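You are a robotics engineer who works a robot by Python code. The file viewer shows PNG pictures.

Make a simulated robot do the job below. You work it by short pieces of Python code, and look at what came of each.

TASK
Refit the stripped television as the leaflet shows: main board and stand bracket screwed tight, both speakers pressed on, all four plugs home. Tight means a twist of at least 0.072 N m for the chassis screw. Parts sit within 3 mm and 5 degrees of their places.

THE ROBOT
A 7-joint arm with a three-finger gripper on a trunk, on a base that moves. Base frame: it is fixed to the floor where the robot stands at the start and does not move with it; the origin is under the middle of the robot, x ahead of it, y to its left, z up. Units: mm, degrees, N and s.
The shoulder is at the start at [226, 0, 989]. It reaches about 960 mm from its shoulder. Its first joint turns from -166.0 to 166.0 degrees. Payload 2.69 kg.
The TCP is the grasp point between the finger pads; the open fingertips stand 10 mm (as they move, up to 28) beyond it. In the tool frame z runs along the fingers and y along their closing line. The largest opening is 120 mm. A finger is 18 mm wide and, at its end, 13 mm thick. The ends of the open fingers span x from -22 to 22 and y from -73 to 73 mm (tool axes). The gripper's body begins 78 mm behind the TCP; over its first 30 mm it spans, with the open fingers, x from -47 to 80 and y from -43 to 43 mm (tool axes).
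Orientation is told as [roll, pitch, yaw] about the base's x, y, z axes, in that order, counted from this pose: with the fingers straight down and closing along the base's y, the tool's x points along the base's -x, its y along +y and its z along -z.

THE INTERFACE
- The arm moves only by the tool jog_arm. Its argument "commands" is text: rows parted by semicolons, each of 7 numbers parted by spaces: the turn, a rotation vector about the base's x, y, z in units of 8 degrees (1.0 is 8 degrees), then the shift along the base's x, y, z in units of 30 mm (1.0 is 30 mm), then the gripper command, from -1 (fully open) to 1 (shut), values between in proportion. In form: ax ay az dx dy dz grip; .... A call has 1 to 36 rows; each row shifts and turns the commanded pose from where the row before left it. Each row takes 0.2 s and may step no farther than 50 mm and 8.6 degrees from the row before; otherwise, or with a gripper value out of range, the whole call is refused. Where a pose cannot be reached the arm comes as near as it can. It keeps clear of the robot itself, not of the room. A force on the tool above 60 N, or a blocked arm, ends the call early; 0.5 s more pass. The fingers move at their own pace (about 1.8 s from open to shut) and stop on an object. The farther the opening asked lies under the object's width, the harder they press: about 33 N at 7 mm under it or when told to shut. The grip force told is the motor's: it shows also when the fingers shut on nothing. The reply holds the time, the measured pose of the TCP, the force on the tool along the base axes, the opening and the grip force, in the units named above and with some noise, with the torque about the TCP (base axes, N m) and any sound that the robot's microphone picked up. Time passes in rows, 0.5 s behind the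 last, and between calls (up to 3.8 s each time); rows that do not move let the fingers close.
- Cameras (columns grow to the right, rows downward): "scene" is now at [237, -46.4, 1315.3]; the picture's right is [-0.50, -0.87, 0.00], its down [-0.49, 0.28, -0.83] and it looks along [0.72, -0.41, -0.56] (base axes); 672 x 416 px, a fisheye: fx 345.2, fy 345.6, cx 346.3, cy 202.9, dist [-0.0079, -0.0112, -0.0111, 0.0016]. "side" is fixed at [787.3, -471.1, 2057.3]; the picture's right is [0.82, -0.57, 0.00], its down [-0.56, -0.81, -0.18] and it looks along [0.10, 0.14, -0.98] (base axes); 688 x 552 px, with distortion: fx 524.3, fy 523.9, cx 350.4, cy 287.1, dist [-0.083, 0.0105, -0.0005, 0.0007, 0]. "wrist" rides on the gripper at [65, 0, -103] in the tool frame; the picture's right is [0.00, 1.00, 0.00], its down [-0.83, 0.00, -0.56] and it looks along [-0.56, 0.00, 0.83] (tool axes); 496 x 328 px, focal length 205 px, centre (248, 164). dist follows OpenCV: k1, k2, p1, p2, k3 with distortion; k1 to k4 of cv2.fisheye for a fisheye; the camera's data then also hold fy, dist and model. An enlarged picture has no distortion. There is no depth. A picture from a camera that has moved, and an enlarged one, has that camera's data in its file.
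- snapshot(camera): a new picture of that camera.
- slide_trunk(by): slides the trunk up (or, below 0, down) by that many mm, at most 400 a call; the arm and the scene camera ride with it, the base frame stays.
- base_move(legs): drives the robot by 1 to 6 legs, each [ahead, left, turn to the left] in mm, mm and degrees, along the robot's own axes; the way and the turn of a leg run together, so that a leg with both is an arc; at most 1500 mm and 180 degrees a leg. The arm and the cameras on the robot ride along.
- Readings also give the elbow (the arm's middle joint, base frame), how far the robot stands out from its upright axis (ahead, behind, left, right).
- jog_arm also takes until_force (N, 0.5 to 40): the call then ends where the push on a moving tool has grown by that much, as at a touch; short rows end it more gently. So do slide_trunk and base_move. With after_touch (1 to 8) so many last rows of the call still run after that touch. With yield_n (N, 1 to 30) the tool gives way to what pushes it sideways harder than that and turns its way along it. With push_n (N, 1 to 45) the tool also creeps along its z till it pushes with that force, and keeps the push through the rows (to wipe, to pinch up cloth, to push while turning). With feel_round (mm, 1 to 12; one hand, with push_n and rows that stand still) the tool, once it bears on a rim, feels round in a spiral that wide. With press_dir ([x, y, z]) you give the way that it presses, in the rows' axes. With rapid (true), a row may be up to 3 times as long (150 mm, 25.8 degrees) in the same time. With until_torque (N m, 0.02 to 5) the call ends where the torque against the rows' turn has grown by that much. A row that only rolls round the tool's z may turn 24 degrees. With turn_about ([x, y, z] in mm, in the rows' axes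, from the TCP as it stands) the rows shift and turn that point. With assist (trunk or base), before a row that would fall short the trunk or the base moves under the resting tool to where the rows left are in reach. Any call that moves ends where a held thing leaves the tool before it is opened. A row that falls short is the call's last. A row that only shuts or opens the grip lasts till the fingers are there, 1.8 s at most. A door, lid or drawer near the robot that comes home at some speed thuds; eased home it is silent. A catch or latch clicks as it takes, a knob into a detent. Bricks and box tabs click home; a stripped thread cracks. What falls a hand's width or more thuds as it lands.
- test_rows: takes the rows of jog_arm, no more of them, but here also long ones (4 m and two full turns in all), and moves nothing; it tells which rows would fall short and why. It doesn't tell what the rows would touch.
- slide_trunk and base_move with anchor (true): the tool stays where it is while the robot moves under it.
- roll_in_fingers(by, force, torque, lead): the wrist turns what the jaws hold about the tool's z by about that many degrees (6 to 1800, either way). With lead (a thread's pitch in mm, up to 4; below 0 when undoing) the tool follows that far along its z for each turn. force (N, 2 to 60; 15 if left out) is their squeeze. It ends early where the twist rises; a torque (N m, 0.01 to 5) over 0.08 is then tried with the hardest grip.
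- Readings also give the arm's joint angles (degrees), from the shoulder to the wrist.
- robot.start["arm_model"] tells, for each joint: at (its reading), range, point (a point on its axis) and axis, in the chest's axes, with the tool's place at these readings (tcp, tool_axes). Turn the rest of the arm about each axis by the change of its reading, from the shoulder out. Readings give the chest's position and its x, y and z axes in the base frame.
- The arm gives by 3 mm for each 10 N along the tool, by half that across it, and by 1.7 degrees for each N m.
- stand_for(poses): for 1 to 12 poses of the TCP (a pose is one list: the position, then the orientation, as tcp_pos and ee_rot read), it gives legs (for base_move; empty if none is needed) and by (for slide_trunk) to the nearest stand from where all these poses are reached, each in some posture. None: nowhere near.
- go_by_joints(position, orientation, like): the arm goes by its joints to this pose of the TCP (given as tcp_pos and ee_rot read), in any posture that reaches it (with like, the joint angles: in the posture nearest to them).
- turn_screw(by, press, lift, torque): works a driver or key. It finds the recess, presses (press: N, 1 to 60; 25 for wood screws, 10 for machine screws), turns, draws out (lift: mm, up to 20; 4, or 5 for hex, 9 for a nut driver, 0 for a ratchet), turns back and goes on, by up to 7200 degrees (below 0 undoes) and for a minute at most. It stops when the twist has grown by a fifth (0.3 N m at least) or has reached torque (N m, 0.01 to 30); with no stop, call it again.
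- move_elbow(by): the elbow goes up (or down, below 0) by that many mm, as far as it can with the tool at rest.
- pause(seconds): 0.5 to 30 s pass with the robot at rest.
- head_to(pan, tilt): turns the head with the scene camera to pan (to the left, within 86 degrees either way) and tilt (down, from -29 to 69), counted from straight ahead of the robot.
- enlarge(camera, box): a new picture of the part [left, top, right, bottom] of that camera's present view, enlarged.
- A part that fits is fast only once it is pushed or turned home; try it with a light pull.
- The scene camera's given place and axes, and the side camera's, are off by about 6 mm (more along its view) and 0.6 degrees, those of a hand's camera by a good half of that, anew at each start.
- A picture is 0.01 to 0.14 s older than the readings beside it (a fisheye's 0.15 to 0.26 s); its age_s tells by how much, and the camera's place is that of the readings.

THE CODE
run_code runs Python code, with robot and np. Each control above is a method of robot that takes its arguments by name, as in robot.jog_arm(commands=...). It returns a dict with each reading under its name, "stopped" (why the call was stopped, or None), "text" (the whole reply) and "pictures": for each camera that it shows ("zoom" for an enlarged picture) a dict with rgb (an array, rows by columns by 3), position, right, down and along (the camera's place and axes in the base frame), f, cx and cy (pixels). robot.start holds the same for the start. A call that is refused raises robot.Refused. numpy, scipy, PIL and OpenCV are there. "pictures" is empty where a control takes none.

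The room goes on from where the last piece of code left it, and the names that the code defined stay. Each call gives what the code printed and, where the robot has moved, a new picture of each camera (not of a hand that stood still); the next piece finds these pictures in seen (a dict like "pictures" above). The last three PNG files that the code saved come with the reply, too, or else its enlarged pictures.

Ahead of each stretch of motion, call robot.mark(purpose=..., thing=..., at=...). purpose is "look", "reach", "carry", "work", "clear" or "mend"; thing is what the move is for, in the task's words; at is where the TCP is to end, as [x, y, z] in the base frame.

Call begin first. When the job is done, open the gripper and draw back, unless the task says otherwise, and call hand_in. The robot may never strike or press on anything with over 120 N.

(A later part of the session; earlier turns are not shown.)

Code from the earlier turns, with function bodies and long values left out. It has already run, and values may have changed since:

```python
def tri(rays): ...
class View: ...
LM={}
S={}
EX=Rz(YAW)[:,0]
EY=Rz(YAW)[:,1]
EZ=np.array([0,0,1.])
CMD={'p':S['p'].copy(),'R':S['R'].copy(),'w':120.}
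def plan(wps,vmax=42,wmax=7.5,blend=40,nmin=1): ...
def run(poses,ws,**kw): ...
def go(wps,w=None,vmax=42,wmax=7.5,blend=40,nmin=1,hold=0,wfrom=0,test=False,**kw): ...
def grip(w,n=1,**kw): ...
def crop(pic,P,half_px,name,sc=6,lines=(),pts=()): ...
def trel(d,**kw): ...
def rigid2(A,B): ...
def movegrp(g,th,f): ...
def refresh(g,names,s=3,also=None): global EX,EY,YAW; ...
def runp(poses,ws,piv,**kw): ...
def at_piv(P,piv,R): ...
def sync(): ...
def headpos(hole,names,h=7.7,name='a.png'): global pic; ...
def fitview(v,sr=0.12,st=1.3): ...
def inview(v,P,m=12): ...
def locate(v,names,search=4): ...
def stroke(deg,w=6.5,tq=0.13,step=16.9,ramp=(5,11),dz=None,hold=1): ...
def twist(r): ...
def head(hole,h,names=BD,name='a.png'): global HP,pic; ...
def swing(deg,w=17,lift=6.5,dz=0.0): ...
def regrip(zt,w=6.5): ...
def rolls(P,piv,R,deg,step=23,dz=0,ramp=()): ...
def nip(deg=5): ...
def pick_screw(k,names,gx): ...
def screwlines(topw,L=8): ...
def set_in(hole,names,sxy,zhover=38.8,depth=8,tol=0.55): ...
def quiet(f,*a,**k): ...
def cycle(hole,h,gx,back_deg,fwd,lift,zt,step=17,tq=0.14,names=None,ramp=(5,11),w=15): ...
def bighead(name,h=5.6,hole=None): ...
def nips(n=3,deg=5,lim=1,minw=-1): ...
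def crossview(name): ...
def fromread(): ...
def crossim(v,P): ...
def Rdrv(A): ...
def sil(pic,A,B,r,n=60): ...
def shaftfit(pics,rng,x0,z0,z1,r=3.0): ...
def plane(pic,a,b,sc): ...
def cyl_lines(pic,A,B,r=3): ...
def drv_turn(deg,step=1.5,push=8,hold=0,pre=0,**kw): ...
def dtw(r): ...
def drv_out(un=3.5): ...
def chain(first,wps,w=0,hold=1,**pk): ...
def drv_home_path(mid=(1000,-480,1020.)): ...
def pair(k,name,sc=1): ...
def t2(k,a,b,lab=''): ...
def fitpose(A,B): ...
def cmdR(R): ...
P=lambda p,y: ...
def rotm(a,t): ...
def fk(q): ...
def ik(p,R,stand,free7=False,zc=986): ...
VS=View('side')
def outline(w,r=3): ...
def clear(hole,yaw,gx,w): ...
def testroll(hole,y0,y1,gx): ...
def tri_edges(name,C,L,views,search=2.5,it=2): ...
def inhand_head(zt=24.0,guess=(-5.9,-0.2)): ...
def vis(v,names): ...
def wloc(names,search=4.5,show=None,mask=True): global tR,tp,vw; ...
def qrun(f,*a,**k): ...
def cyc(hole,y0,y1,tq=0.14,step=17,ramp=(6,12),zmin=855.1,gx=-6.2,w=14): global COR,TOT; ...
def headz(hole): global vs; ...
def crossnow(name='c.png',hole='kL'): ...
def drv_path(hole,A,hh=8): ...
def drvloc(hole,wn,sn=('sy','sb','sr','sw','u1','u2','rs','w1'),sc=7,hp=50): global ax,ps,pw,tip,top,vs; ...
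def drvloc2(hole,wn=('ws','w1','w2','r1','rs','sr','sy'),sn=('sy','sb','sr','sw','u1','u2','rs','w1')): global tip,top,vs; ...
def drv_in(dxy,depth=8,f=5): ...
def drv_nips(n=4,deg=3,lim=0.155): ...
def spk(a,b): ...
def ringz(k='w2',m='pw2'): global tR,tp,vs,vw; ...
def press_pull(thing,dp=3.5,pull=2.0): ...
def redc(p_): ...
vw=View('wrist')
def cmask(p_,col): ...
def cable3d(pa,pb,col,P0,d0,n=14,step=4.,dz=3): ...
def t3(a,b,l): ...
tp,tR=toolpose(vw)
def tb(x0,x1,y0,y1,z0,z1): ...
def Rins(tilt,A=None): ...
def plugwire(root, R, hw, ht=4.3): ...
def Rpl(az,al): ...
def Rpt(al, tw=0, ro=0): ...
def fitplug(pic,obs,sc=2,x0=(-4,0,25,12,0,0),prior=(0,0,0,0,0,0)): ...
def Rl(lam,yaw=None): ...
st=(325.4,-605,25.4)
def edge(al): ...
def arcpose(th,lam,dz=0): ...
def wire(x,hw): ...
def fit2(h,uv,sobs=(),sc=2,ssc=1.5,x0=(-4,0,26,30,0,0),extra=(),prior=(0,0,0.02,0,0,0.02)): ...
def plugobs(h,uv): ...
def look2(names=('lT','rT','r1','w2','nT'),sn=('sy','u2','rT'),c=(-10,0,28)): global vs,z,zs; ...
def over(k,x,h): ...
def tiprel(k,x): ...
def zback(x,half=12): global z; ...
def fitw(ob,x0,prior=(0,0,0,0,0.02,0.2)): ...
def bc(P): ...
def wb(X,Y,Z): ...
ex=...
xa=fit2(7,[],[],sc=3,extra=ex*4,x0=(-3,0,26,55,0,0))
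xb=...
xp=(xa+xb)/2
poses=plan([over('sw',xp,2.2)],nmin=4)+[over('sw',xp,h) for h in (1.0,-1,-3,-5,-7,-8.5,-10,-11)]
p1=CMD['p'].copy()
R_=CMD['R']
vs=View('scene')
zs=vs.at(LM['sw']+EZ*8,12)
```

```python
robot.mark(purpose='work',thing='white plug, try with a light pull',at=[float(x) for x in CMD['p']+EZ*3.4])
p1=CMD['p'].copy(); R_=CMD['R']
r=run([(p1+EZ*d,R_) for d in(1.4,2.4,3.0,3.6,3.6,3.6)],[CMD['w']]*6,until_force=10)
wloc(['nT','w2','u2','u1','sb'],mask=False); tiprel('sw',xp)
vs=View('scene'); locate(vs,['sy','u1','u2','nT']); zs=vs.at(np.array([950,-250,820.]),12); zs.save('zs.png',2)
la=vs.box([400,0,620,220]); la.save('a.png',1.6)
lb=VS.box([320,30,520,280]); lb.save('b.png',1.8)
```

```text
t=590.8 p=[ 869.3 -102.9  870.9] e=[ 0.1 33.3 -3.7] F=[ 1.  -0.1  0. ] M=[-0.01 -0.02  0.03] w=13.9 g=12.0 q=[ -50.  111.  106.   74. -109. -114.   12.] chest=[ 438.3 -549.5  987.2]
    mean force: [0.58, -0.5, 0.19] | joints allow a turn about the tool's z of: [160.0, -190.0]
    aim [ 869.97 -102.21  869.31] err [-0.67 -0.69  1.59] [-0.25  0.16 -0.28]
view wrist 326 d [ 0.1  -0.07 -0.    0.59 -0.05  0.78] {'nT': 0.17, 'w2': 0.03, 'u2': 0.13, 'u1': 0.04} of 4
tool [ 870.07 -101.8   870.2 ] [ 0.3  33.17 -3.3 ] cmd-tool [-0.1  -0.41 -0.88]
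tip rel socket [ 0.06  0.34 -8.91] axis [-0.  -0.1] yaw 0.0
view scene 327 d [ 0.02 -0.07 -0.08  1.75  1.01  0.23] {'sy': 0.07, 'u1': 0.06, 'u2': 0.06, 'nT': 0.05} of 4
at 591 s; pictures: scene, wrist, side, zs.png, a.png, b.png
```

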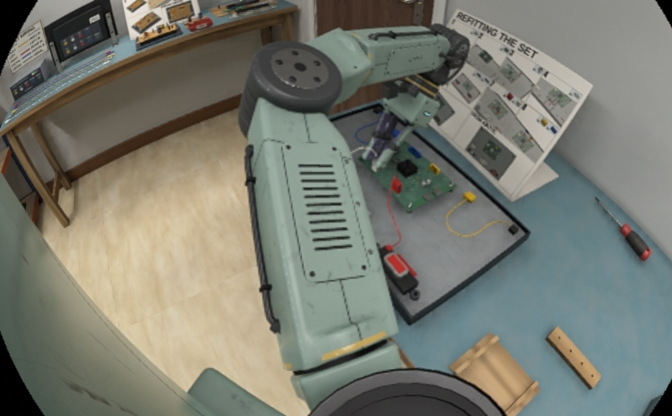

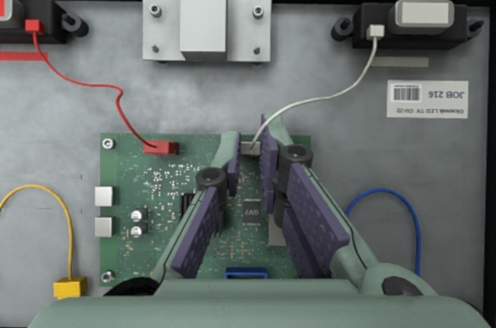

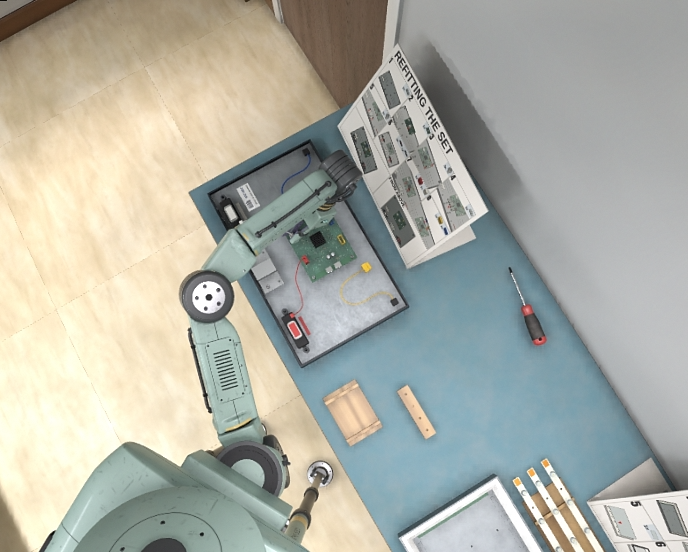

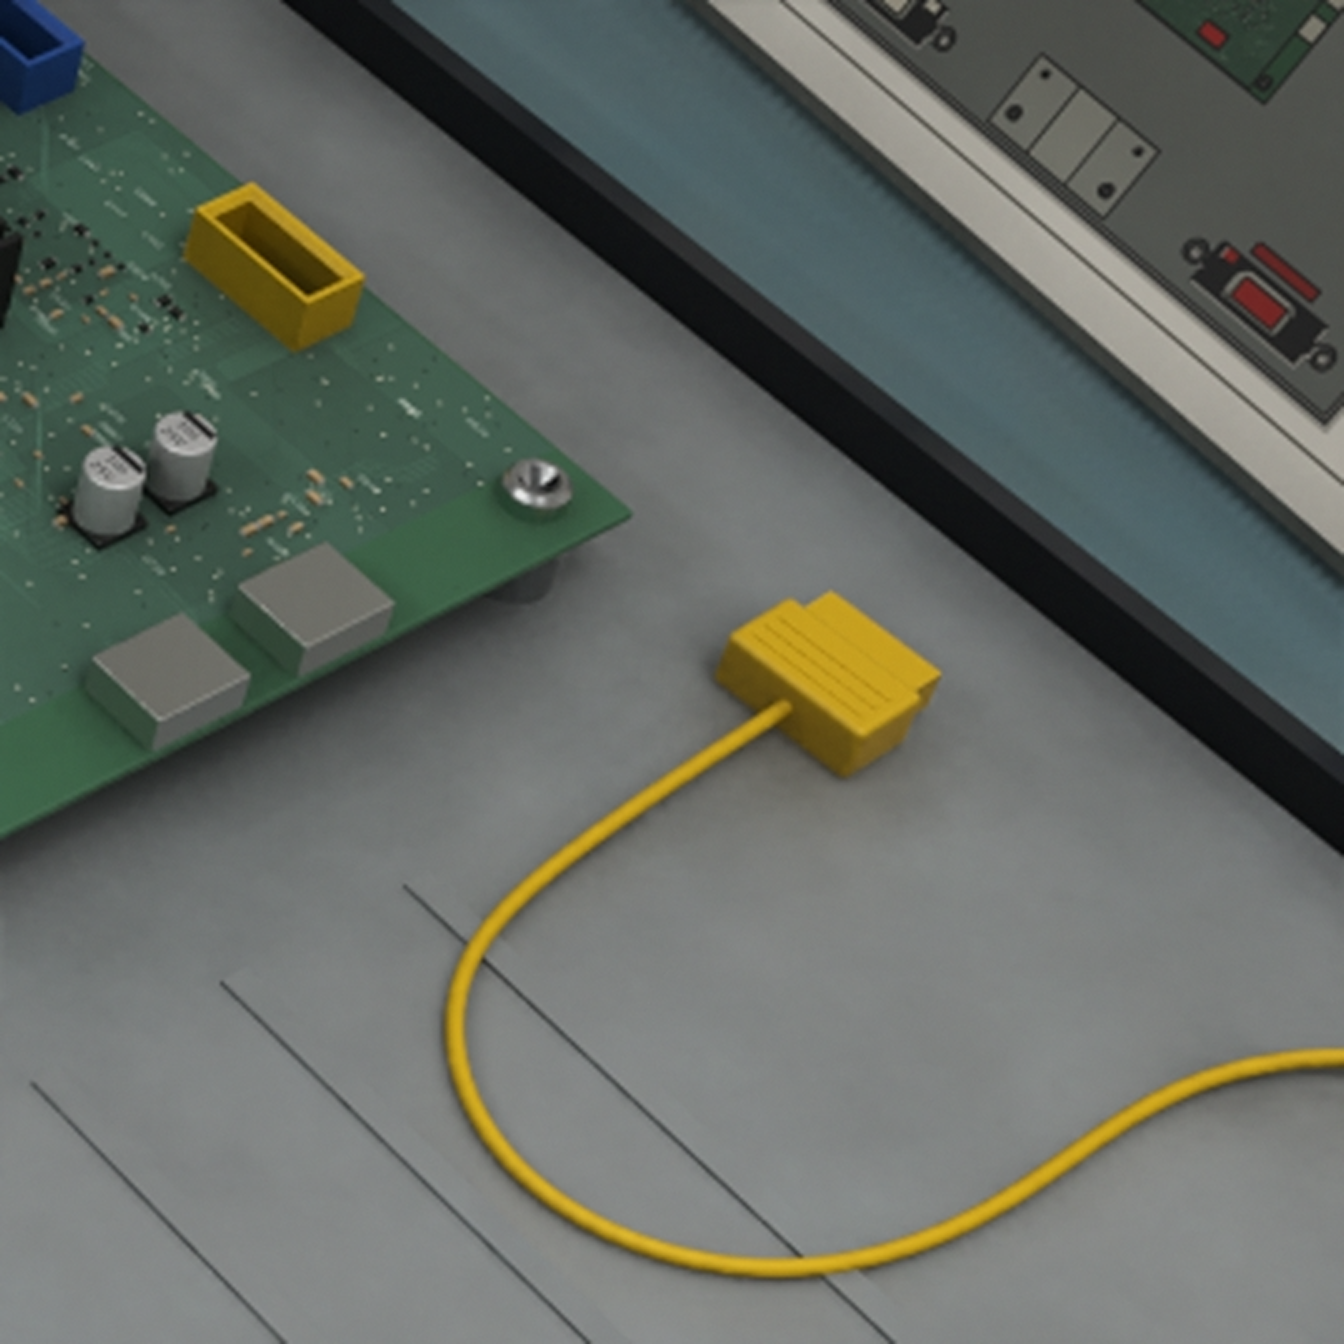

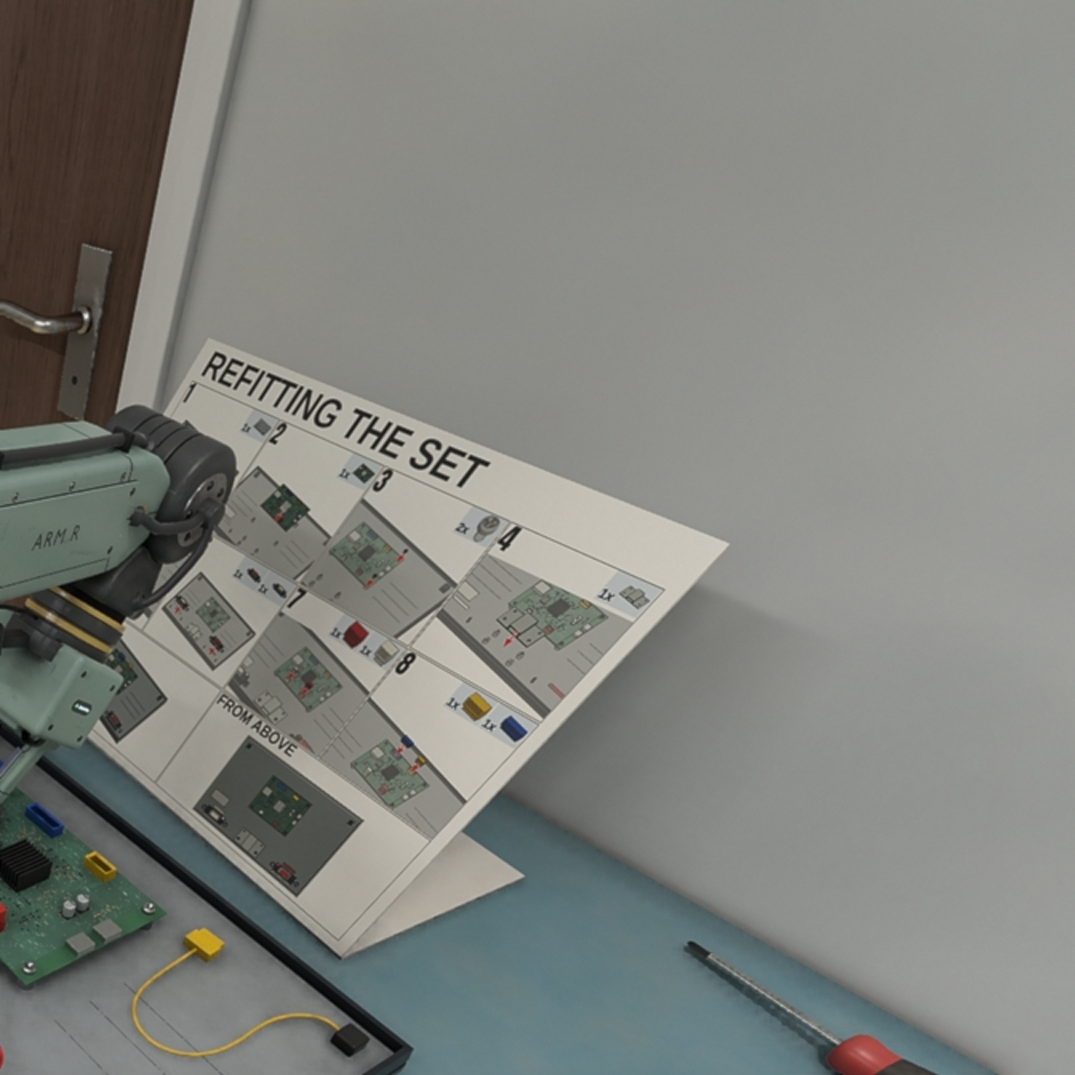

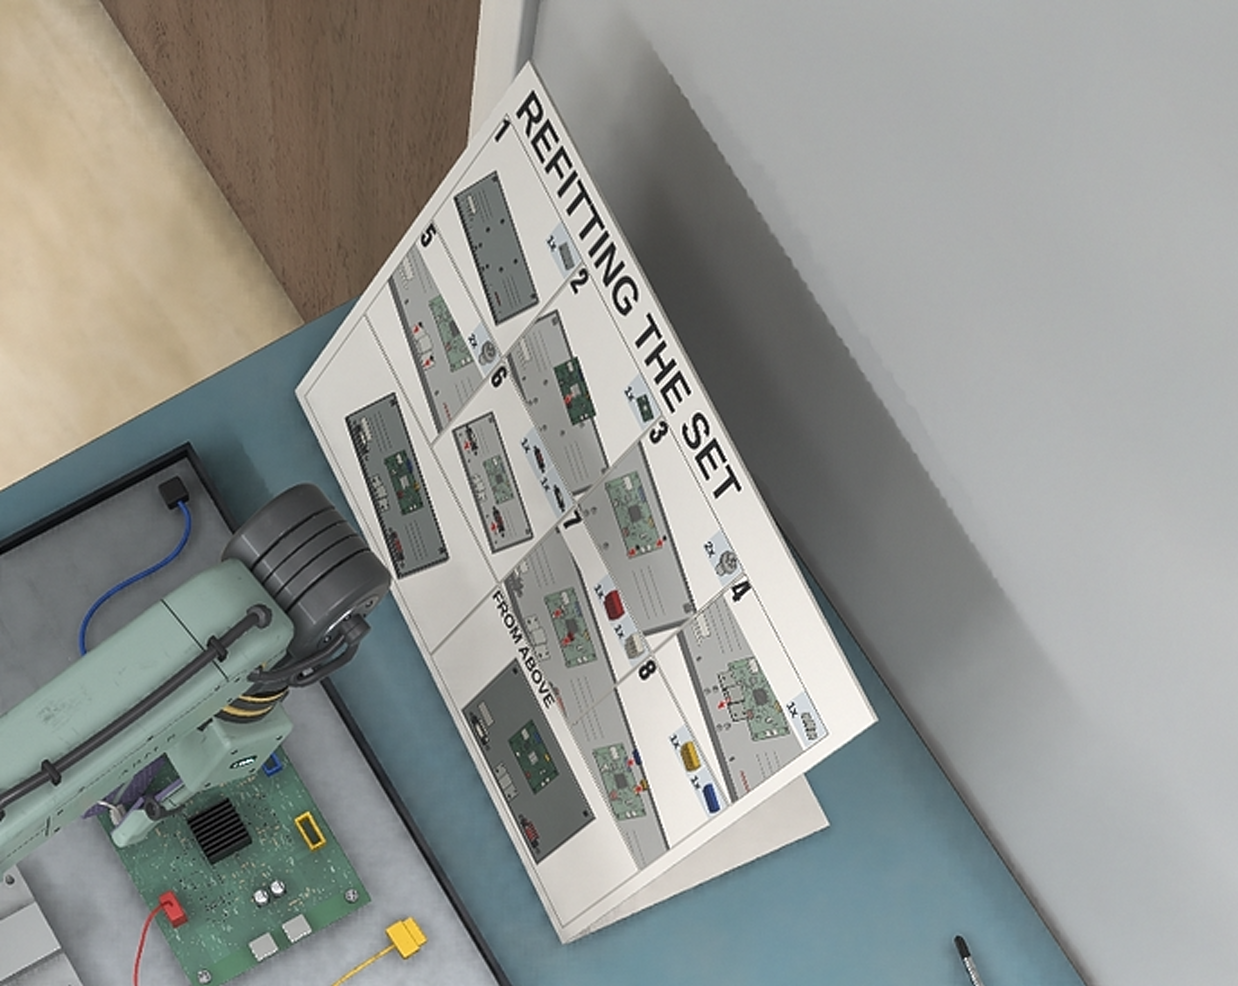

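```python
TL,e1=tri([la.ray(208,338,1.6),lb.ray(528,60,1.8)]); TR,e2=tri([la.ray(729,544,1.6),lb.ray(878,718,1.8)]); BR,e3=tri([la.ray(342,957,1.6),lb.ray(562,942,1.8)])
print(TL,TR,BR,np.round(e1+e2+e3,1))
nL=np.cross(TR-BR,TL-BR); nL/=np.linalg.norm(nL); nL*=-np.sign(nL[0]); print(nL)
ob=[((.2,10.8,4.3),zs.ray(731,638,2)),((.2,-10.8,4.3),zs.ray(862,737,2)),((11.8,-10.8,4.3),zs.ray(920,697,2)),((11.8,10.8,4.3),zs.ray(791,600,2)),((20,9,3),zs.ray(831,591,2)),((20,-9,3),zs.ray(941,674,2)),((.2,-10.8,-4.3),zs.ray(845,777,2)),((.2,10.8,-4.3),zs.ray(716,678,2))]
xy=fitw(ob,(950,-253,818.9,-5,0,0),prior=(0,0,3,0,1,1)); print(bc(xy[:3]))
for k in('sy','sb'):
    for lam in(30,35,37):
        p_,R_=at_piv(LM[k]+EZ*22,[-3,0,25],Rl(lam)); w_=p_-R_[:,2]*235
        print(k,lam,w_,'wrist-leaflet',((w_-BR)@nL).round(),'box',((p_+R_@[-47,-25,-130]-BR)@nL).round(),ik(p_,R_,st))
p1=CMD['p'].copy(); R_=CMD['R']
r=run([(p1+EZ*d,R_) for d in(0.7,1.5,1.5,1.5)],[CMD['w']]*4,until_force=4)
wloc(['nT','w2','u2','u1'],mask=False); tiprel('sw',xp); zback(xp)
```

```text
[1267.73   70.74 1063.43] [1200.64 -342.64 1062.06] [1050.61 -317.77  802.96] [0.3 0.3 0.1 0.1 1.1 1.1]
[-0.85  0.14  0.51]
root [ 957.35 -261.    818.89] az,al,ro [0.   0.28 0.04] rms 0.73
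[111.  -85.6 818.9]
sy 30 [1080.21 -182.52 1085.39] wrist-leaflet 136.0 box 87.0 [ -35.68  113.53  111.9    64.69 -116.66 -111.76    8.22]
sy 35 [1099.42 -184.03 1073.43] wrist-leaflet 114.0 box 73.0 [ -28.99  116.26  124.31   59.55 -123.26 -112.     12.79]
sy 37 [1106.8  -184.61 1068.18] wrist-leaflet 105.0 box 68.0 [ -25.81  117.2   130.4    57.41 -126.51 -112.     15.04]
sb 30 [1084.88 -120.73 1085.39] wrist-leaflet 141.0 box 91.0 [ -31.41  111.9   119.7    49.56 -115.4  -112.     21.11]
sb 35 [1104.09 -122.24 1073.42] wrist-leaflet 118.0 box 78.0 [ -22.98  113.6   137.96   42.58 -126.06 -112.     27.29]
sb 37 [1111.48 -122.82 1068.17] wrist-leaflet 109.0 box 73.0 None
t=592.1 p=[ 869.3 -102.9  870.9] e=[ 0.1 33.3 -3.7] F=[ 0.5 -0.3 -0.4] M=[ 0.03 -0.06 -0.01] w=13.9 g=11.5 q=[ -50.  111.  106.   74. -109. -114.   11.] chest=[ 438.4 -549.5  987.3]
    mean force: [-0.43, -0.16, -4.04] | joints allow a turn about the tool's z of: [160.0, -190.0] | stopped in row 4: the force on the tool changed by as much as was asked; the commanded pose now lies on the row's line, as far along as the tool got
    aim [ 869.97 -102.21  870.81] err [-0.67 -0.69  0.09] [-0.25  0.16 -0.28]
view wrist 328 d [ 0.1  -0.07  0.    0.58 -0.05  0.8 ] {'nT': 0.17, 'w2': 0.03, 'u2': 0.13, 'u1': 0.04} of 4
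tool [ 870.04 -101.8   870.22] [ 0.31 33.14 -3.27] cmd-tool [-0.74 -1.1   0.68]
tip rel socket [ 0.06  0.35 -8.9 ] axis [ 0.  -0.1] yaw 0.0
at 592 s; pictures: scene, wrist, side, z.png
```

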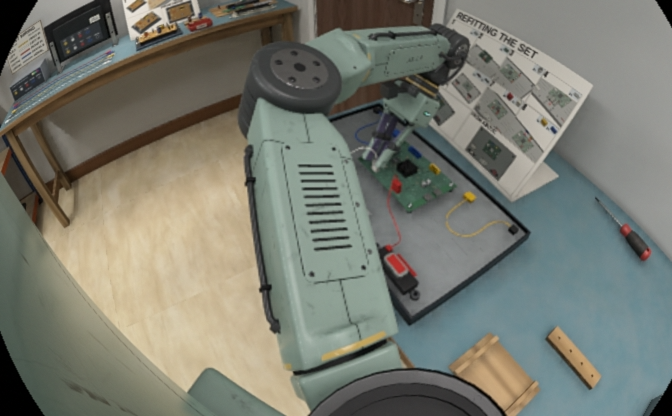

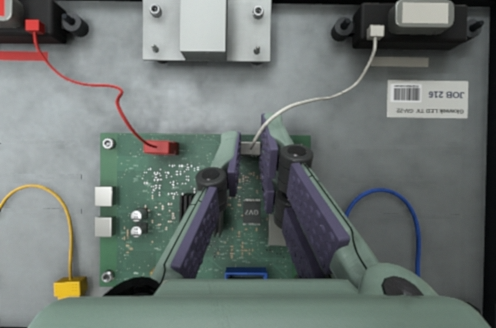

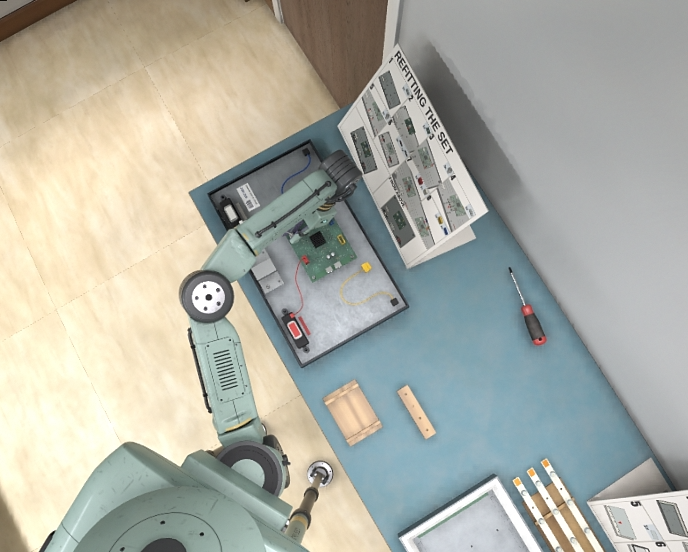

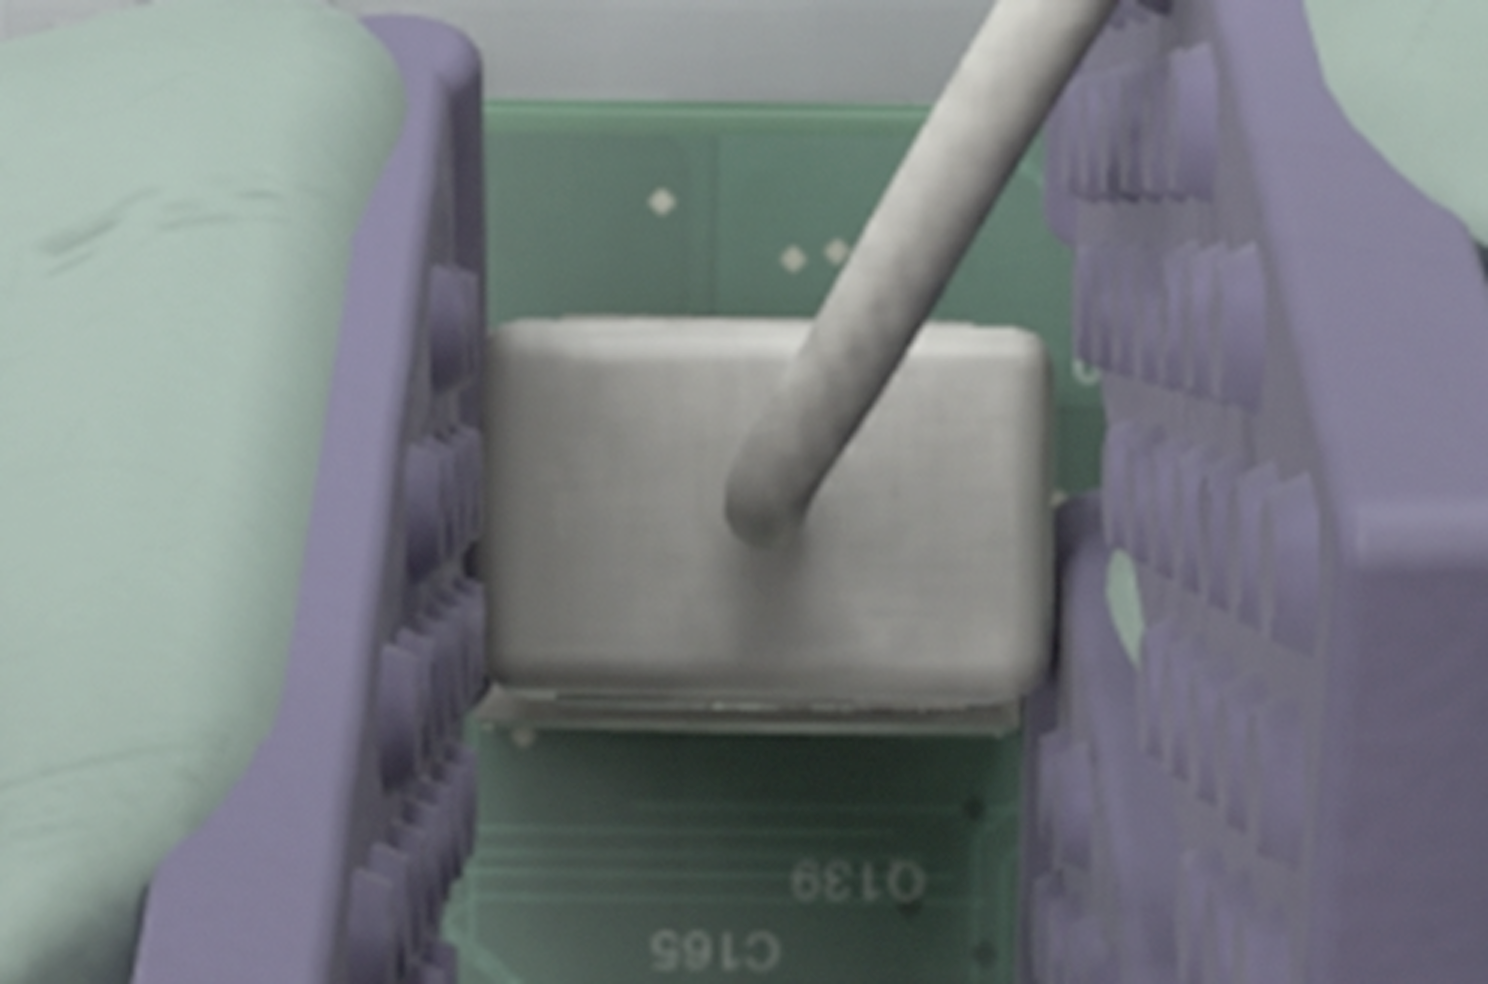

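```python
cs=[zs.onz(*uv,823.2,2) for uv in[(731,638),(862,737),(920,697),(791,600)]]; print([bc(c).tolist() for c in cs])
Py=(cs[0]+cs[1])/2; Py[2]=818.9; azy=np.degrees(np.arctan2(*(cs[0]+cs[3]-cs[1]-cs[2])[[1,0]]))-90; print(Py,azy)
sync(); CMD['R']=tR.copy()
Rg=Rl(-1.5,azy); rt=np.array([-3.2,0,26.4])
tg=at_piv(Py+EZ*14,rt,Rg)
up=(CMD['p']-CMD['R'][:,2]*40,CMD['R']); mid=(tg[0]+EZ*32,Rg)
go([up,mid,tg],test=True,blend=18)
robot.mark(purpose='clear',thing='white plug',at=[float(x) for x in up[0]])
r=grip(19)
robot.mark(purpose='reach',thing='yellow plug',at=[float(x) for x in tg[0]-EZ*14])
r=go([up,mid,tg],w=29,wfrom=4,blend=16,vmax=30,hold=1)
wloc(['u1','u2','sy','nT'],mask=False)
z=vw.at(Py+EX*6,30); z.save('z.png',2)
vs=View('scene'); zs=vs.at(np.array([850,-130,840.]),12); zs.save('zs.png',1.5)
```

```text
[[110.5, -75.2, 823.2], [112.0, -96.3, 823.2], [123.4, -95.2, 823.2], [122.1, -74.3, 823.2]]
[ 957.62 -261.2   818.9 ] -0.603609689832922
9 every row is in reach
t=592.6 p=[ 869.3 -102.8  871. ] e=[ 0.  33.2 -3.6] F=[-0.7  0.4 -0.1] M=[ 0.02 -0.01  0.02] w=18.3 g=0.1 q=[ -50.  111.  106.   74. -109. -114.   11.] chest=[ 438.3 -549.5  987.2]
    mean force: [0.36, 0.01, -0.57] | joints allow a turn about the tool's z of: [160.0, -190.0]
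    aim [ 870.04 -101.8   870.22] err [-0.74 -1.    0.78] [-0.25  0.08 -0.17]
t=595.2 p=[ 953.  -262.3  859.3] e=[ 0.  -1.3 -1.1] F=[-0.4  0.4  0.5] M=[ 0.02  0.   -0.01] w=28.7 g=0.0 q=[ -59.  107.   87.  104. -107.  -87.  -20.] chest=[ 438.4 -549.5  986.9]
    joints allow a turn about the tool's z of: [190.0, -160.0]
    aim [ 953.73 -261.16  859.21] err [-0.73 -1.14  0.09] [ 0.   0.2 -0.5]
view wrist 329 d [ 0.02  0.    0.   -0.35  0.67  1.33] {'u1': 0.05, 'u2': 0.05, 'sy': 0.01} of 3
tool [ 953.44 -261.46  859.81] [ 0.02 -1.28 -0.82] cmd-tool [ 0.29  0.3  -0.6 ]
at 595 s; pictures: scene, wrist, side, z.png, zs.png
```

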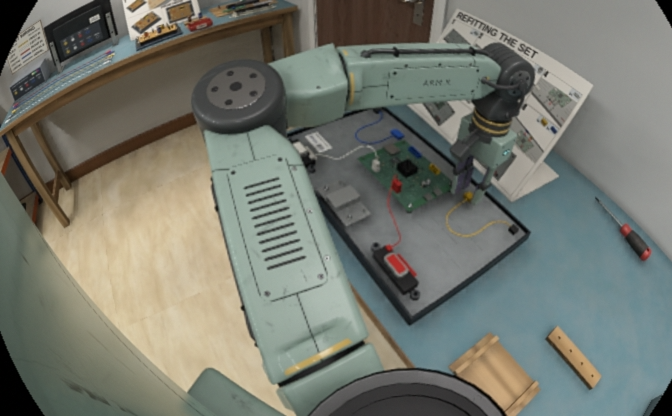

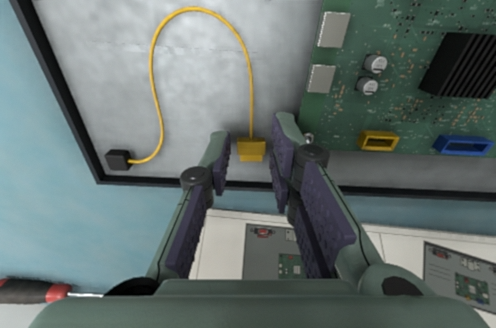

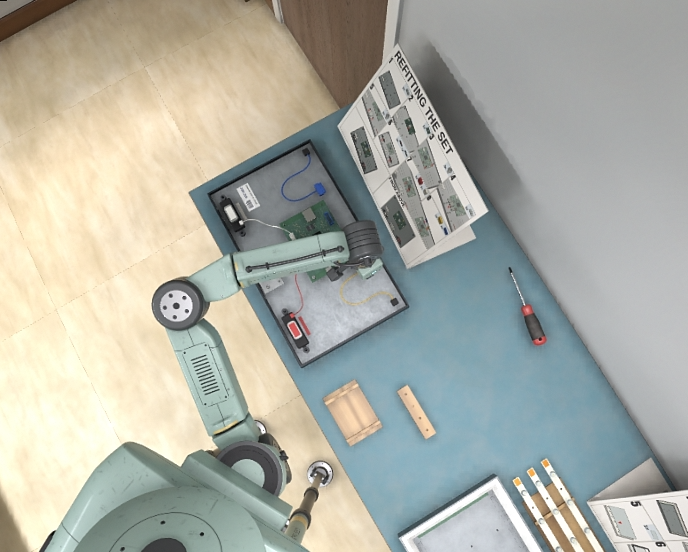

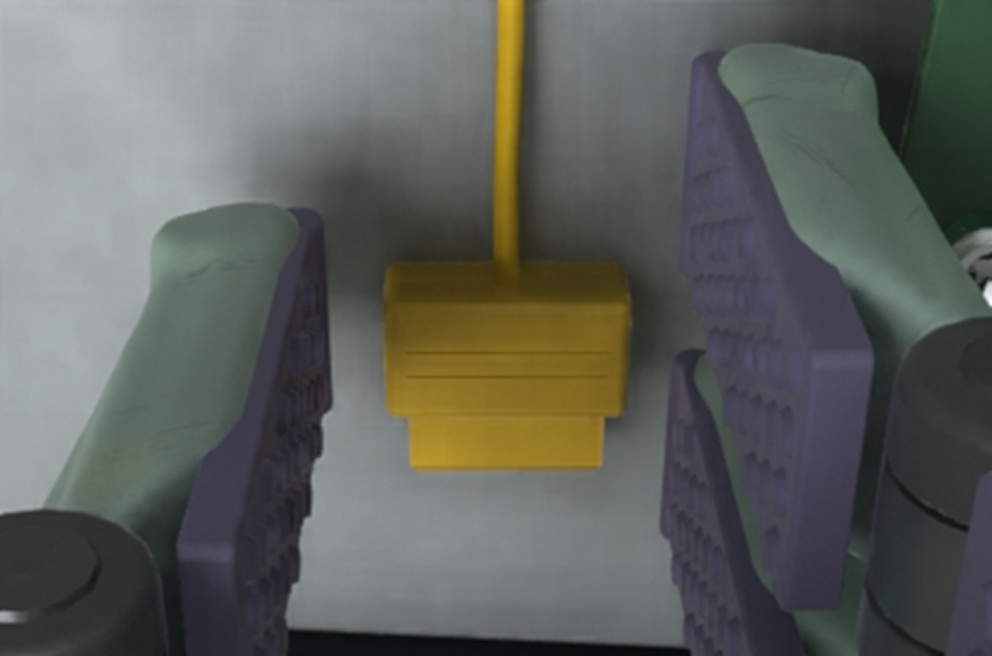

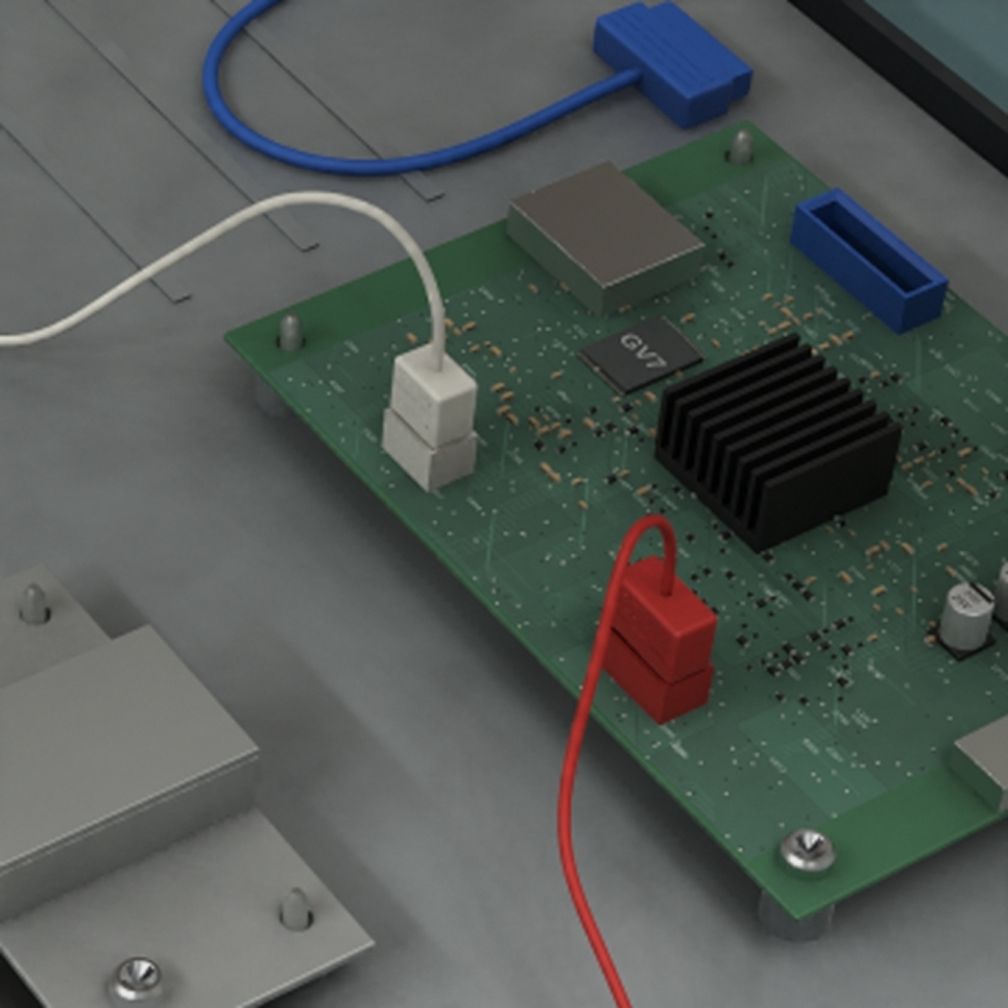

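```python
def flatroot(pic,uvs,sc=2):
    a,b,c,d=[pic.onz(*uv,823.2,sc) for uv in uvs]
    n_=(c+d-a-b)/2; w_=(b+d-a-c)/2; az=np.degrees(np.arctan2(w_[1],w_[0]))-90
    P_=(a+b)/2-n_/np.linalg.norm(n_)*0.2; P_[2]=818.9; print(bc(P_),az,np.linalg.norm(n_),np.linalg.norm(w_),tR.T@(P_-tp)); return P_,az
Py,azy=flatroot(z,[(384,303),(632,303),(388,417),(626,417)])
fw=vw.full()
pl=np.array([fw.onz(*uv,816) for uv in[(251,138),(252,110),(251,80),(247,55),(238,35),(222,18),(205,10),(190,9),(175,13),(161,25),(153,42),(151,65),(154,90),(160,115),(162,135),(159,150),(150,159),(140,162),(130,162)]])
print('lead',np.linalg.norm(np.diff(pl,axis=0),axis=1).sum(),'exit',bc(fw.onz(130,162,819)))
An=fw.onz(130,162,819)
for P_ in[wb(72,5,849),wb(78,5,843),wb(100,2.3,859)]: print(np.linalg.norm(P_-An))
locate(vs,['sb','nT','u2'])
cs=[zs.onz(*uv,823.2,1.5) for uv in[(597,20),(693,96),(736,77),(641,3)]]; print([bc(c).tolist() for c in cs],bc(zs.onz(748,121,827.6,1.5)))
zb=vs.at(np.array([970,20,820.]),70); zb.save('a.png',2)
```

```text
[111.3 -85.3 818.9] -1.0707132683372436 11.852565307716265 21.770068666959272 [-3.29  0.78 40.99]
lead 241.08994024365694 exit [ 138.6 -184.6  819. ]
203.15276298329564
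200.45922503396383
194.959809113595
view scene 330 d [-0.   -0.11 -0.06  0.99  0.76  0.5 ] {'sb': 0.04, 'nT': 0.04, 'u2': 0.08} of 3
[[110.2, 161.9, 823.2], [111.3, 131.1, 823.2], [122.7, 131.6, 823.2], [121.6, 161.9, 823.2]] [111.6 114.5 827.6]
at 595 s; pictures: a.png
```

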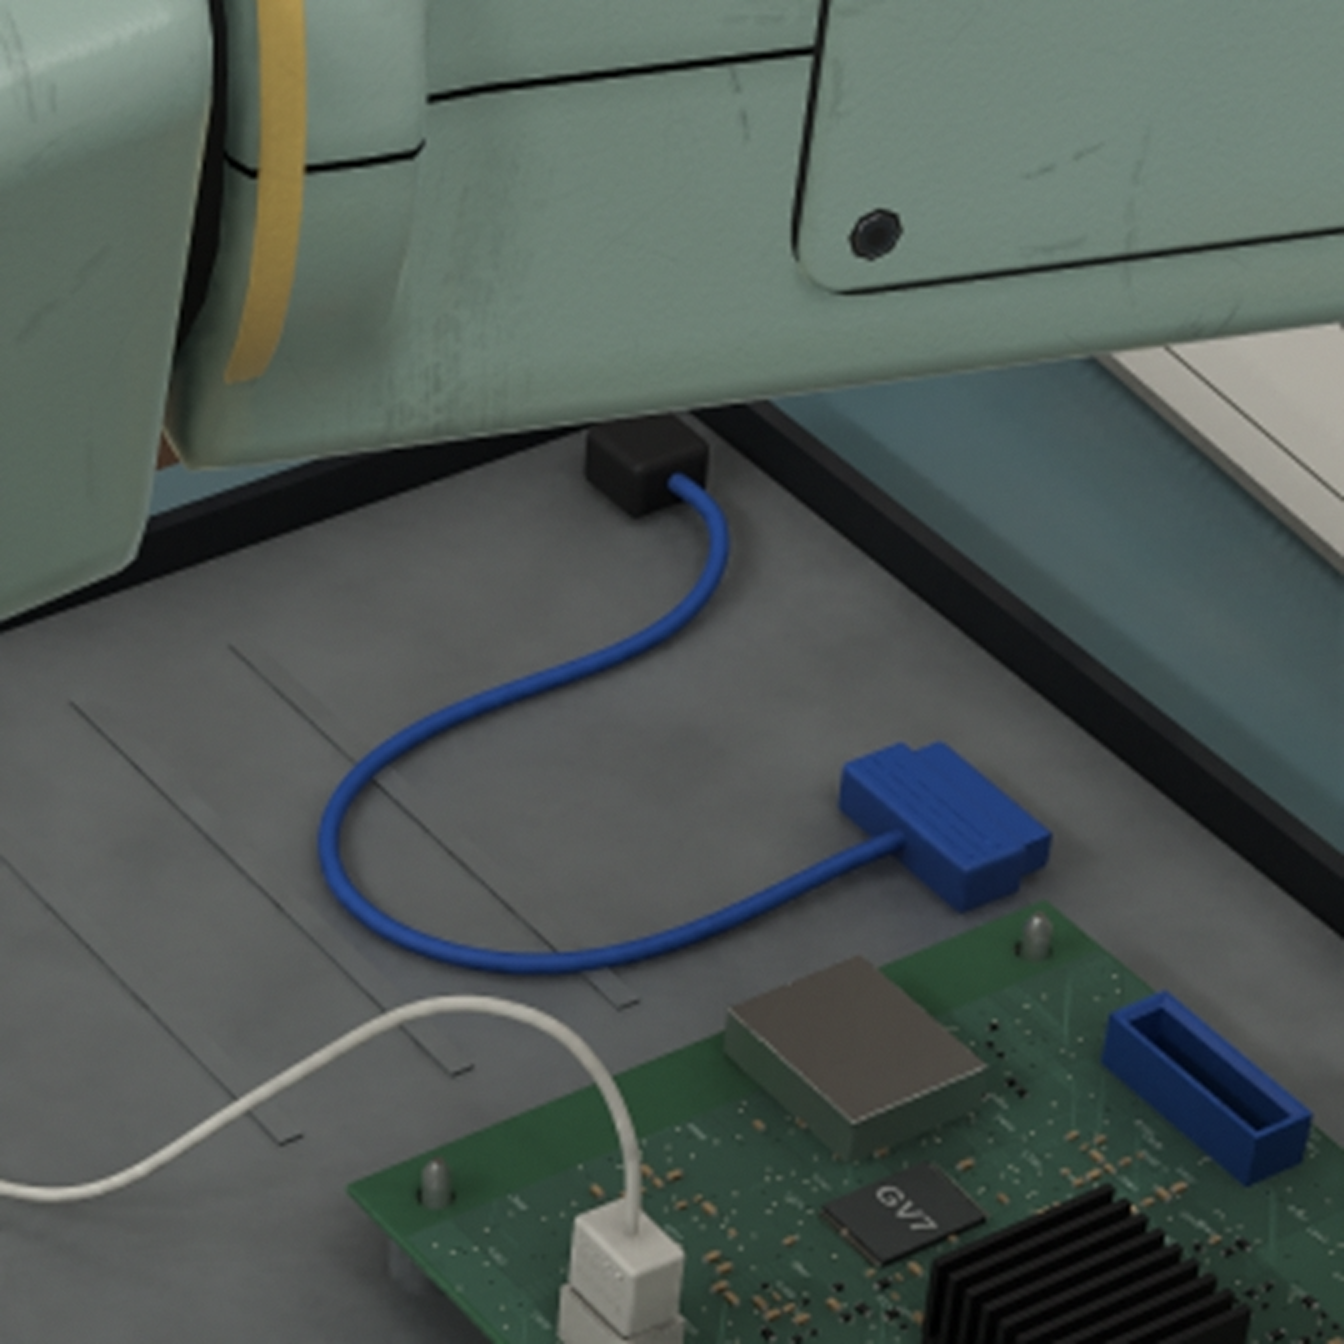

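```python
sync(); CMD['R']=tR.copy()
Rg=Rl(-1.5,-1.5); tg=at_piv(Py,[-3.2,0.5,26.2],Rg)
print([bc(tg[0]+Rg@np.array(q)).tolist() for q in[(22,27.5,28.3),(-4,27.5,28.3)]])
r=go([tg],nmin=5,until_force=5)
if abs(S['p'][2]-tg[0][2])<2: r=grip(19.2)
wloc(['u1','u2','sy'],mask=False)
z=vw.at(tp+tR@np.array([-10,0,25]),26); z.save('z.png',2)
sync(); CMD['R']=tR.copy()
xp=np.array([-3.2,0,26.4,1.5,0,0]); e0=xp[:3]+Rpt(*xp[3:])@[19.6,0,2.8]
E=LM['sy']-EX*5.2+EY*3-EZ*3.3
pre=at_piv(E-EX*6+EZ*6.5,e0,Rl(36))
mid=at_piv(E-EX*7-EY*12+EZ*16,e0,Rl(33))
wps=[(CMD['p']+EZ*38,CMD['R']),mid,pre]
go(wps,vmax=26,blend=16,test=True)
```

```text
[[84.8, -59.6, 816.1], [110.7, -58.3, 816.8]]
t=596.7 p=[ 954.9 -262.5  845. ] e=[ 0.  -1.6 -1.4] F=[-0.4 -0.7  2.6] M=[0.04 0.07 0.03] w=28.7 g=0.0 q=[ -59.  106.   89.  105. -106.  -86.  -19.] chest=[ 438.2 -549.5  987.3]
    joints allow a turn about the tool's z of: [190.0, -160.0]
    aim [ 953.76 -261.13  845.01] err [ 1.14 -1.37 -0.01] [-0.  -0.1  0.1]
t=597.4 p=[ 954.8 -262.1  844.6] e=[ 0.1 -1.5 -1.7] F=[-0.6  1.   2.4] M=[0.06 0.04 0.01] w=21.9 g=10.3 q=[ -59.  106.   89.  105. -106.  -86.  -19.] chest=[ 438.2 -549.5  987.2]
    mean force: [-0.03, 1.03, 2.49] | joints allow a turn about the tool's z of: [190.0, -160.0]
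    aim [ 953.76 -261.13  845.01] err [ 1.04 -0.97 -0.41] [ 0.1 -0.  -0.2]
view wrist 331 d [ 0.01  0.03 -0.02 -0.79  1.12  0.94] {'u1': 0.06, 'u2': 0.05, 'sy': 0.02} of 3
tool [ 952.76 -260.11  844.74] [ 0.13 -1.55 -1.32] cmd-tool [ 1.   -1.02  0.27]
9 every row is in reach
at 597 s; pictures: scene, wrist, side, z.png
```

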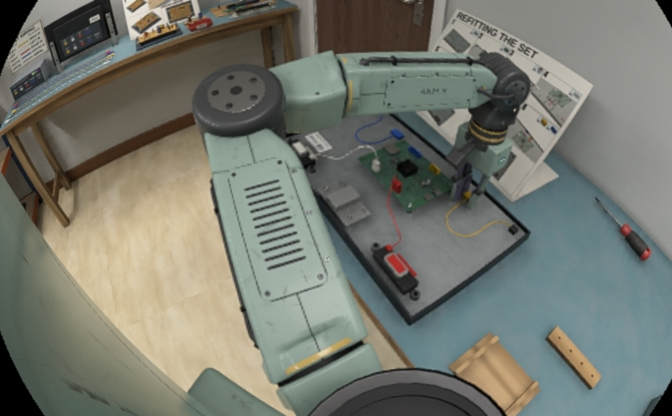

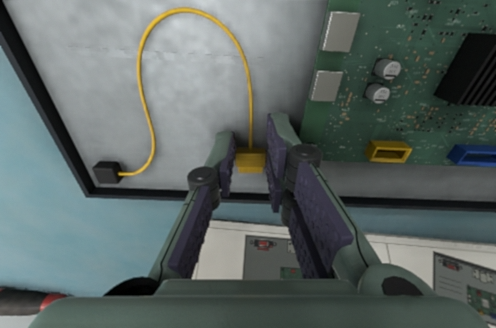

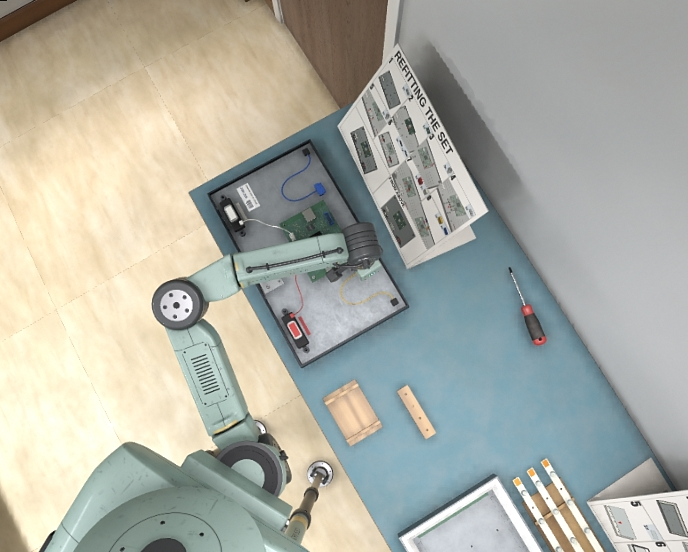

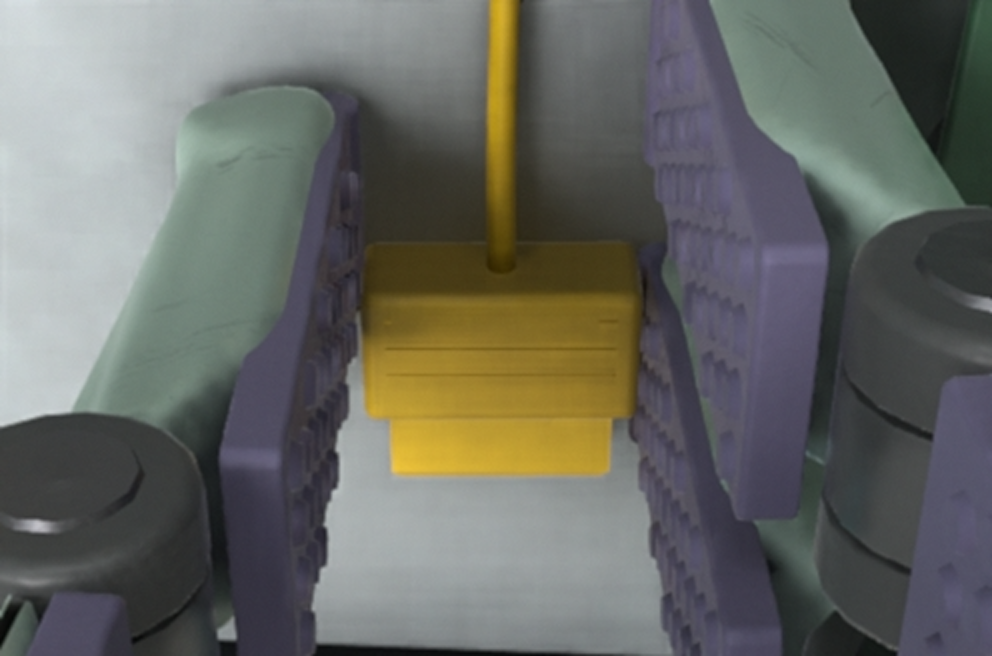

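```python
Py2,_=flatroot(z,[(362,298),(641,298),(367,418),(635,418)]); q_=tR.T@(Py2-tp)
robot.mark(purpose='carry',thing='yellow plug',at=[float(x) for x in pre[0]])
r=go(wps,vmax=20,wmax=6,blend=16,hold=1)
wloc(['sy','u1','u2','nT','sb'],mask=False)
z=vw.at(tp+tR@np.array([-14,0,25]),28); z.save('z.png',2)
vs=View('scene'); zs=vs.at(LM['sy']+[-20,-20,5],12); zs.save('zs.png',1.5)
```

```text
[111.6 -84.7 818.9] -1.6504565781859526 11.393681342204387 21.465384669525815 [-4.52  0.01 25.97]
t=600.0 p=[ 939.  -170.8  871.1] e=[-0.8 35.9 -5.1] F=[-0.1  0.3 -0.4] M=[-0.01  0.   -0.04] w=21.9 g=9.7 q=[ -36.  112.  113.   66. -116. -115.    8.] chest=[ 438.4 -549.5  987.4]
    joints allow a turn about the tool's z of: [160.0, -180.0]
    aim [ 937.96 -168.31  872.87] err [ 1.04 -2.49 -1.77] [-0.65 -0.05 -0.13]
view wrist 332 d [-0.01 -0.08 -0.05 -0.29 -0.07 -0.09] {'sy': 0.04, 'u1': 0.05, 'u2': 0.2, 'nT': 0.13} of 5
tool [ 939.75 -170.03  871.25] [-0.66 35.78 -4.76] cmd-tool [-1.79  1.72  1.62]
at 600 s; pictures: scene, wrist, side, z.png, zs.png
```

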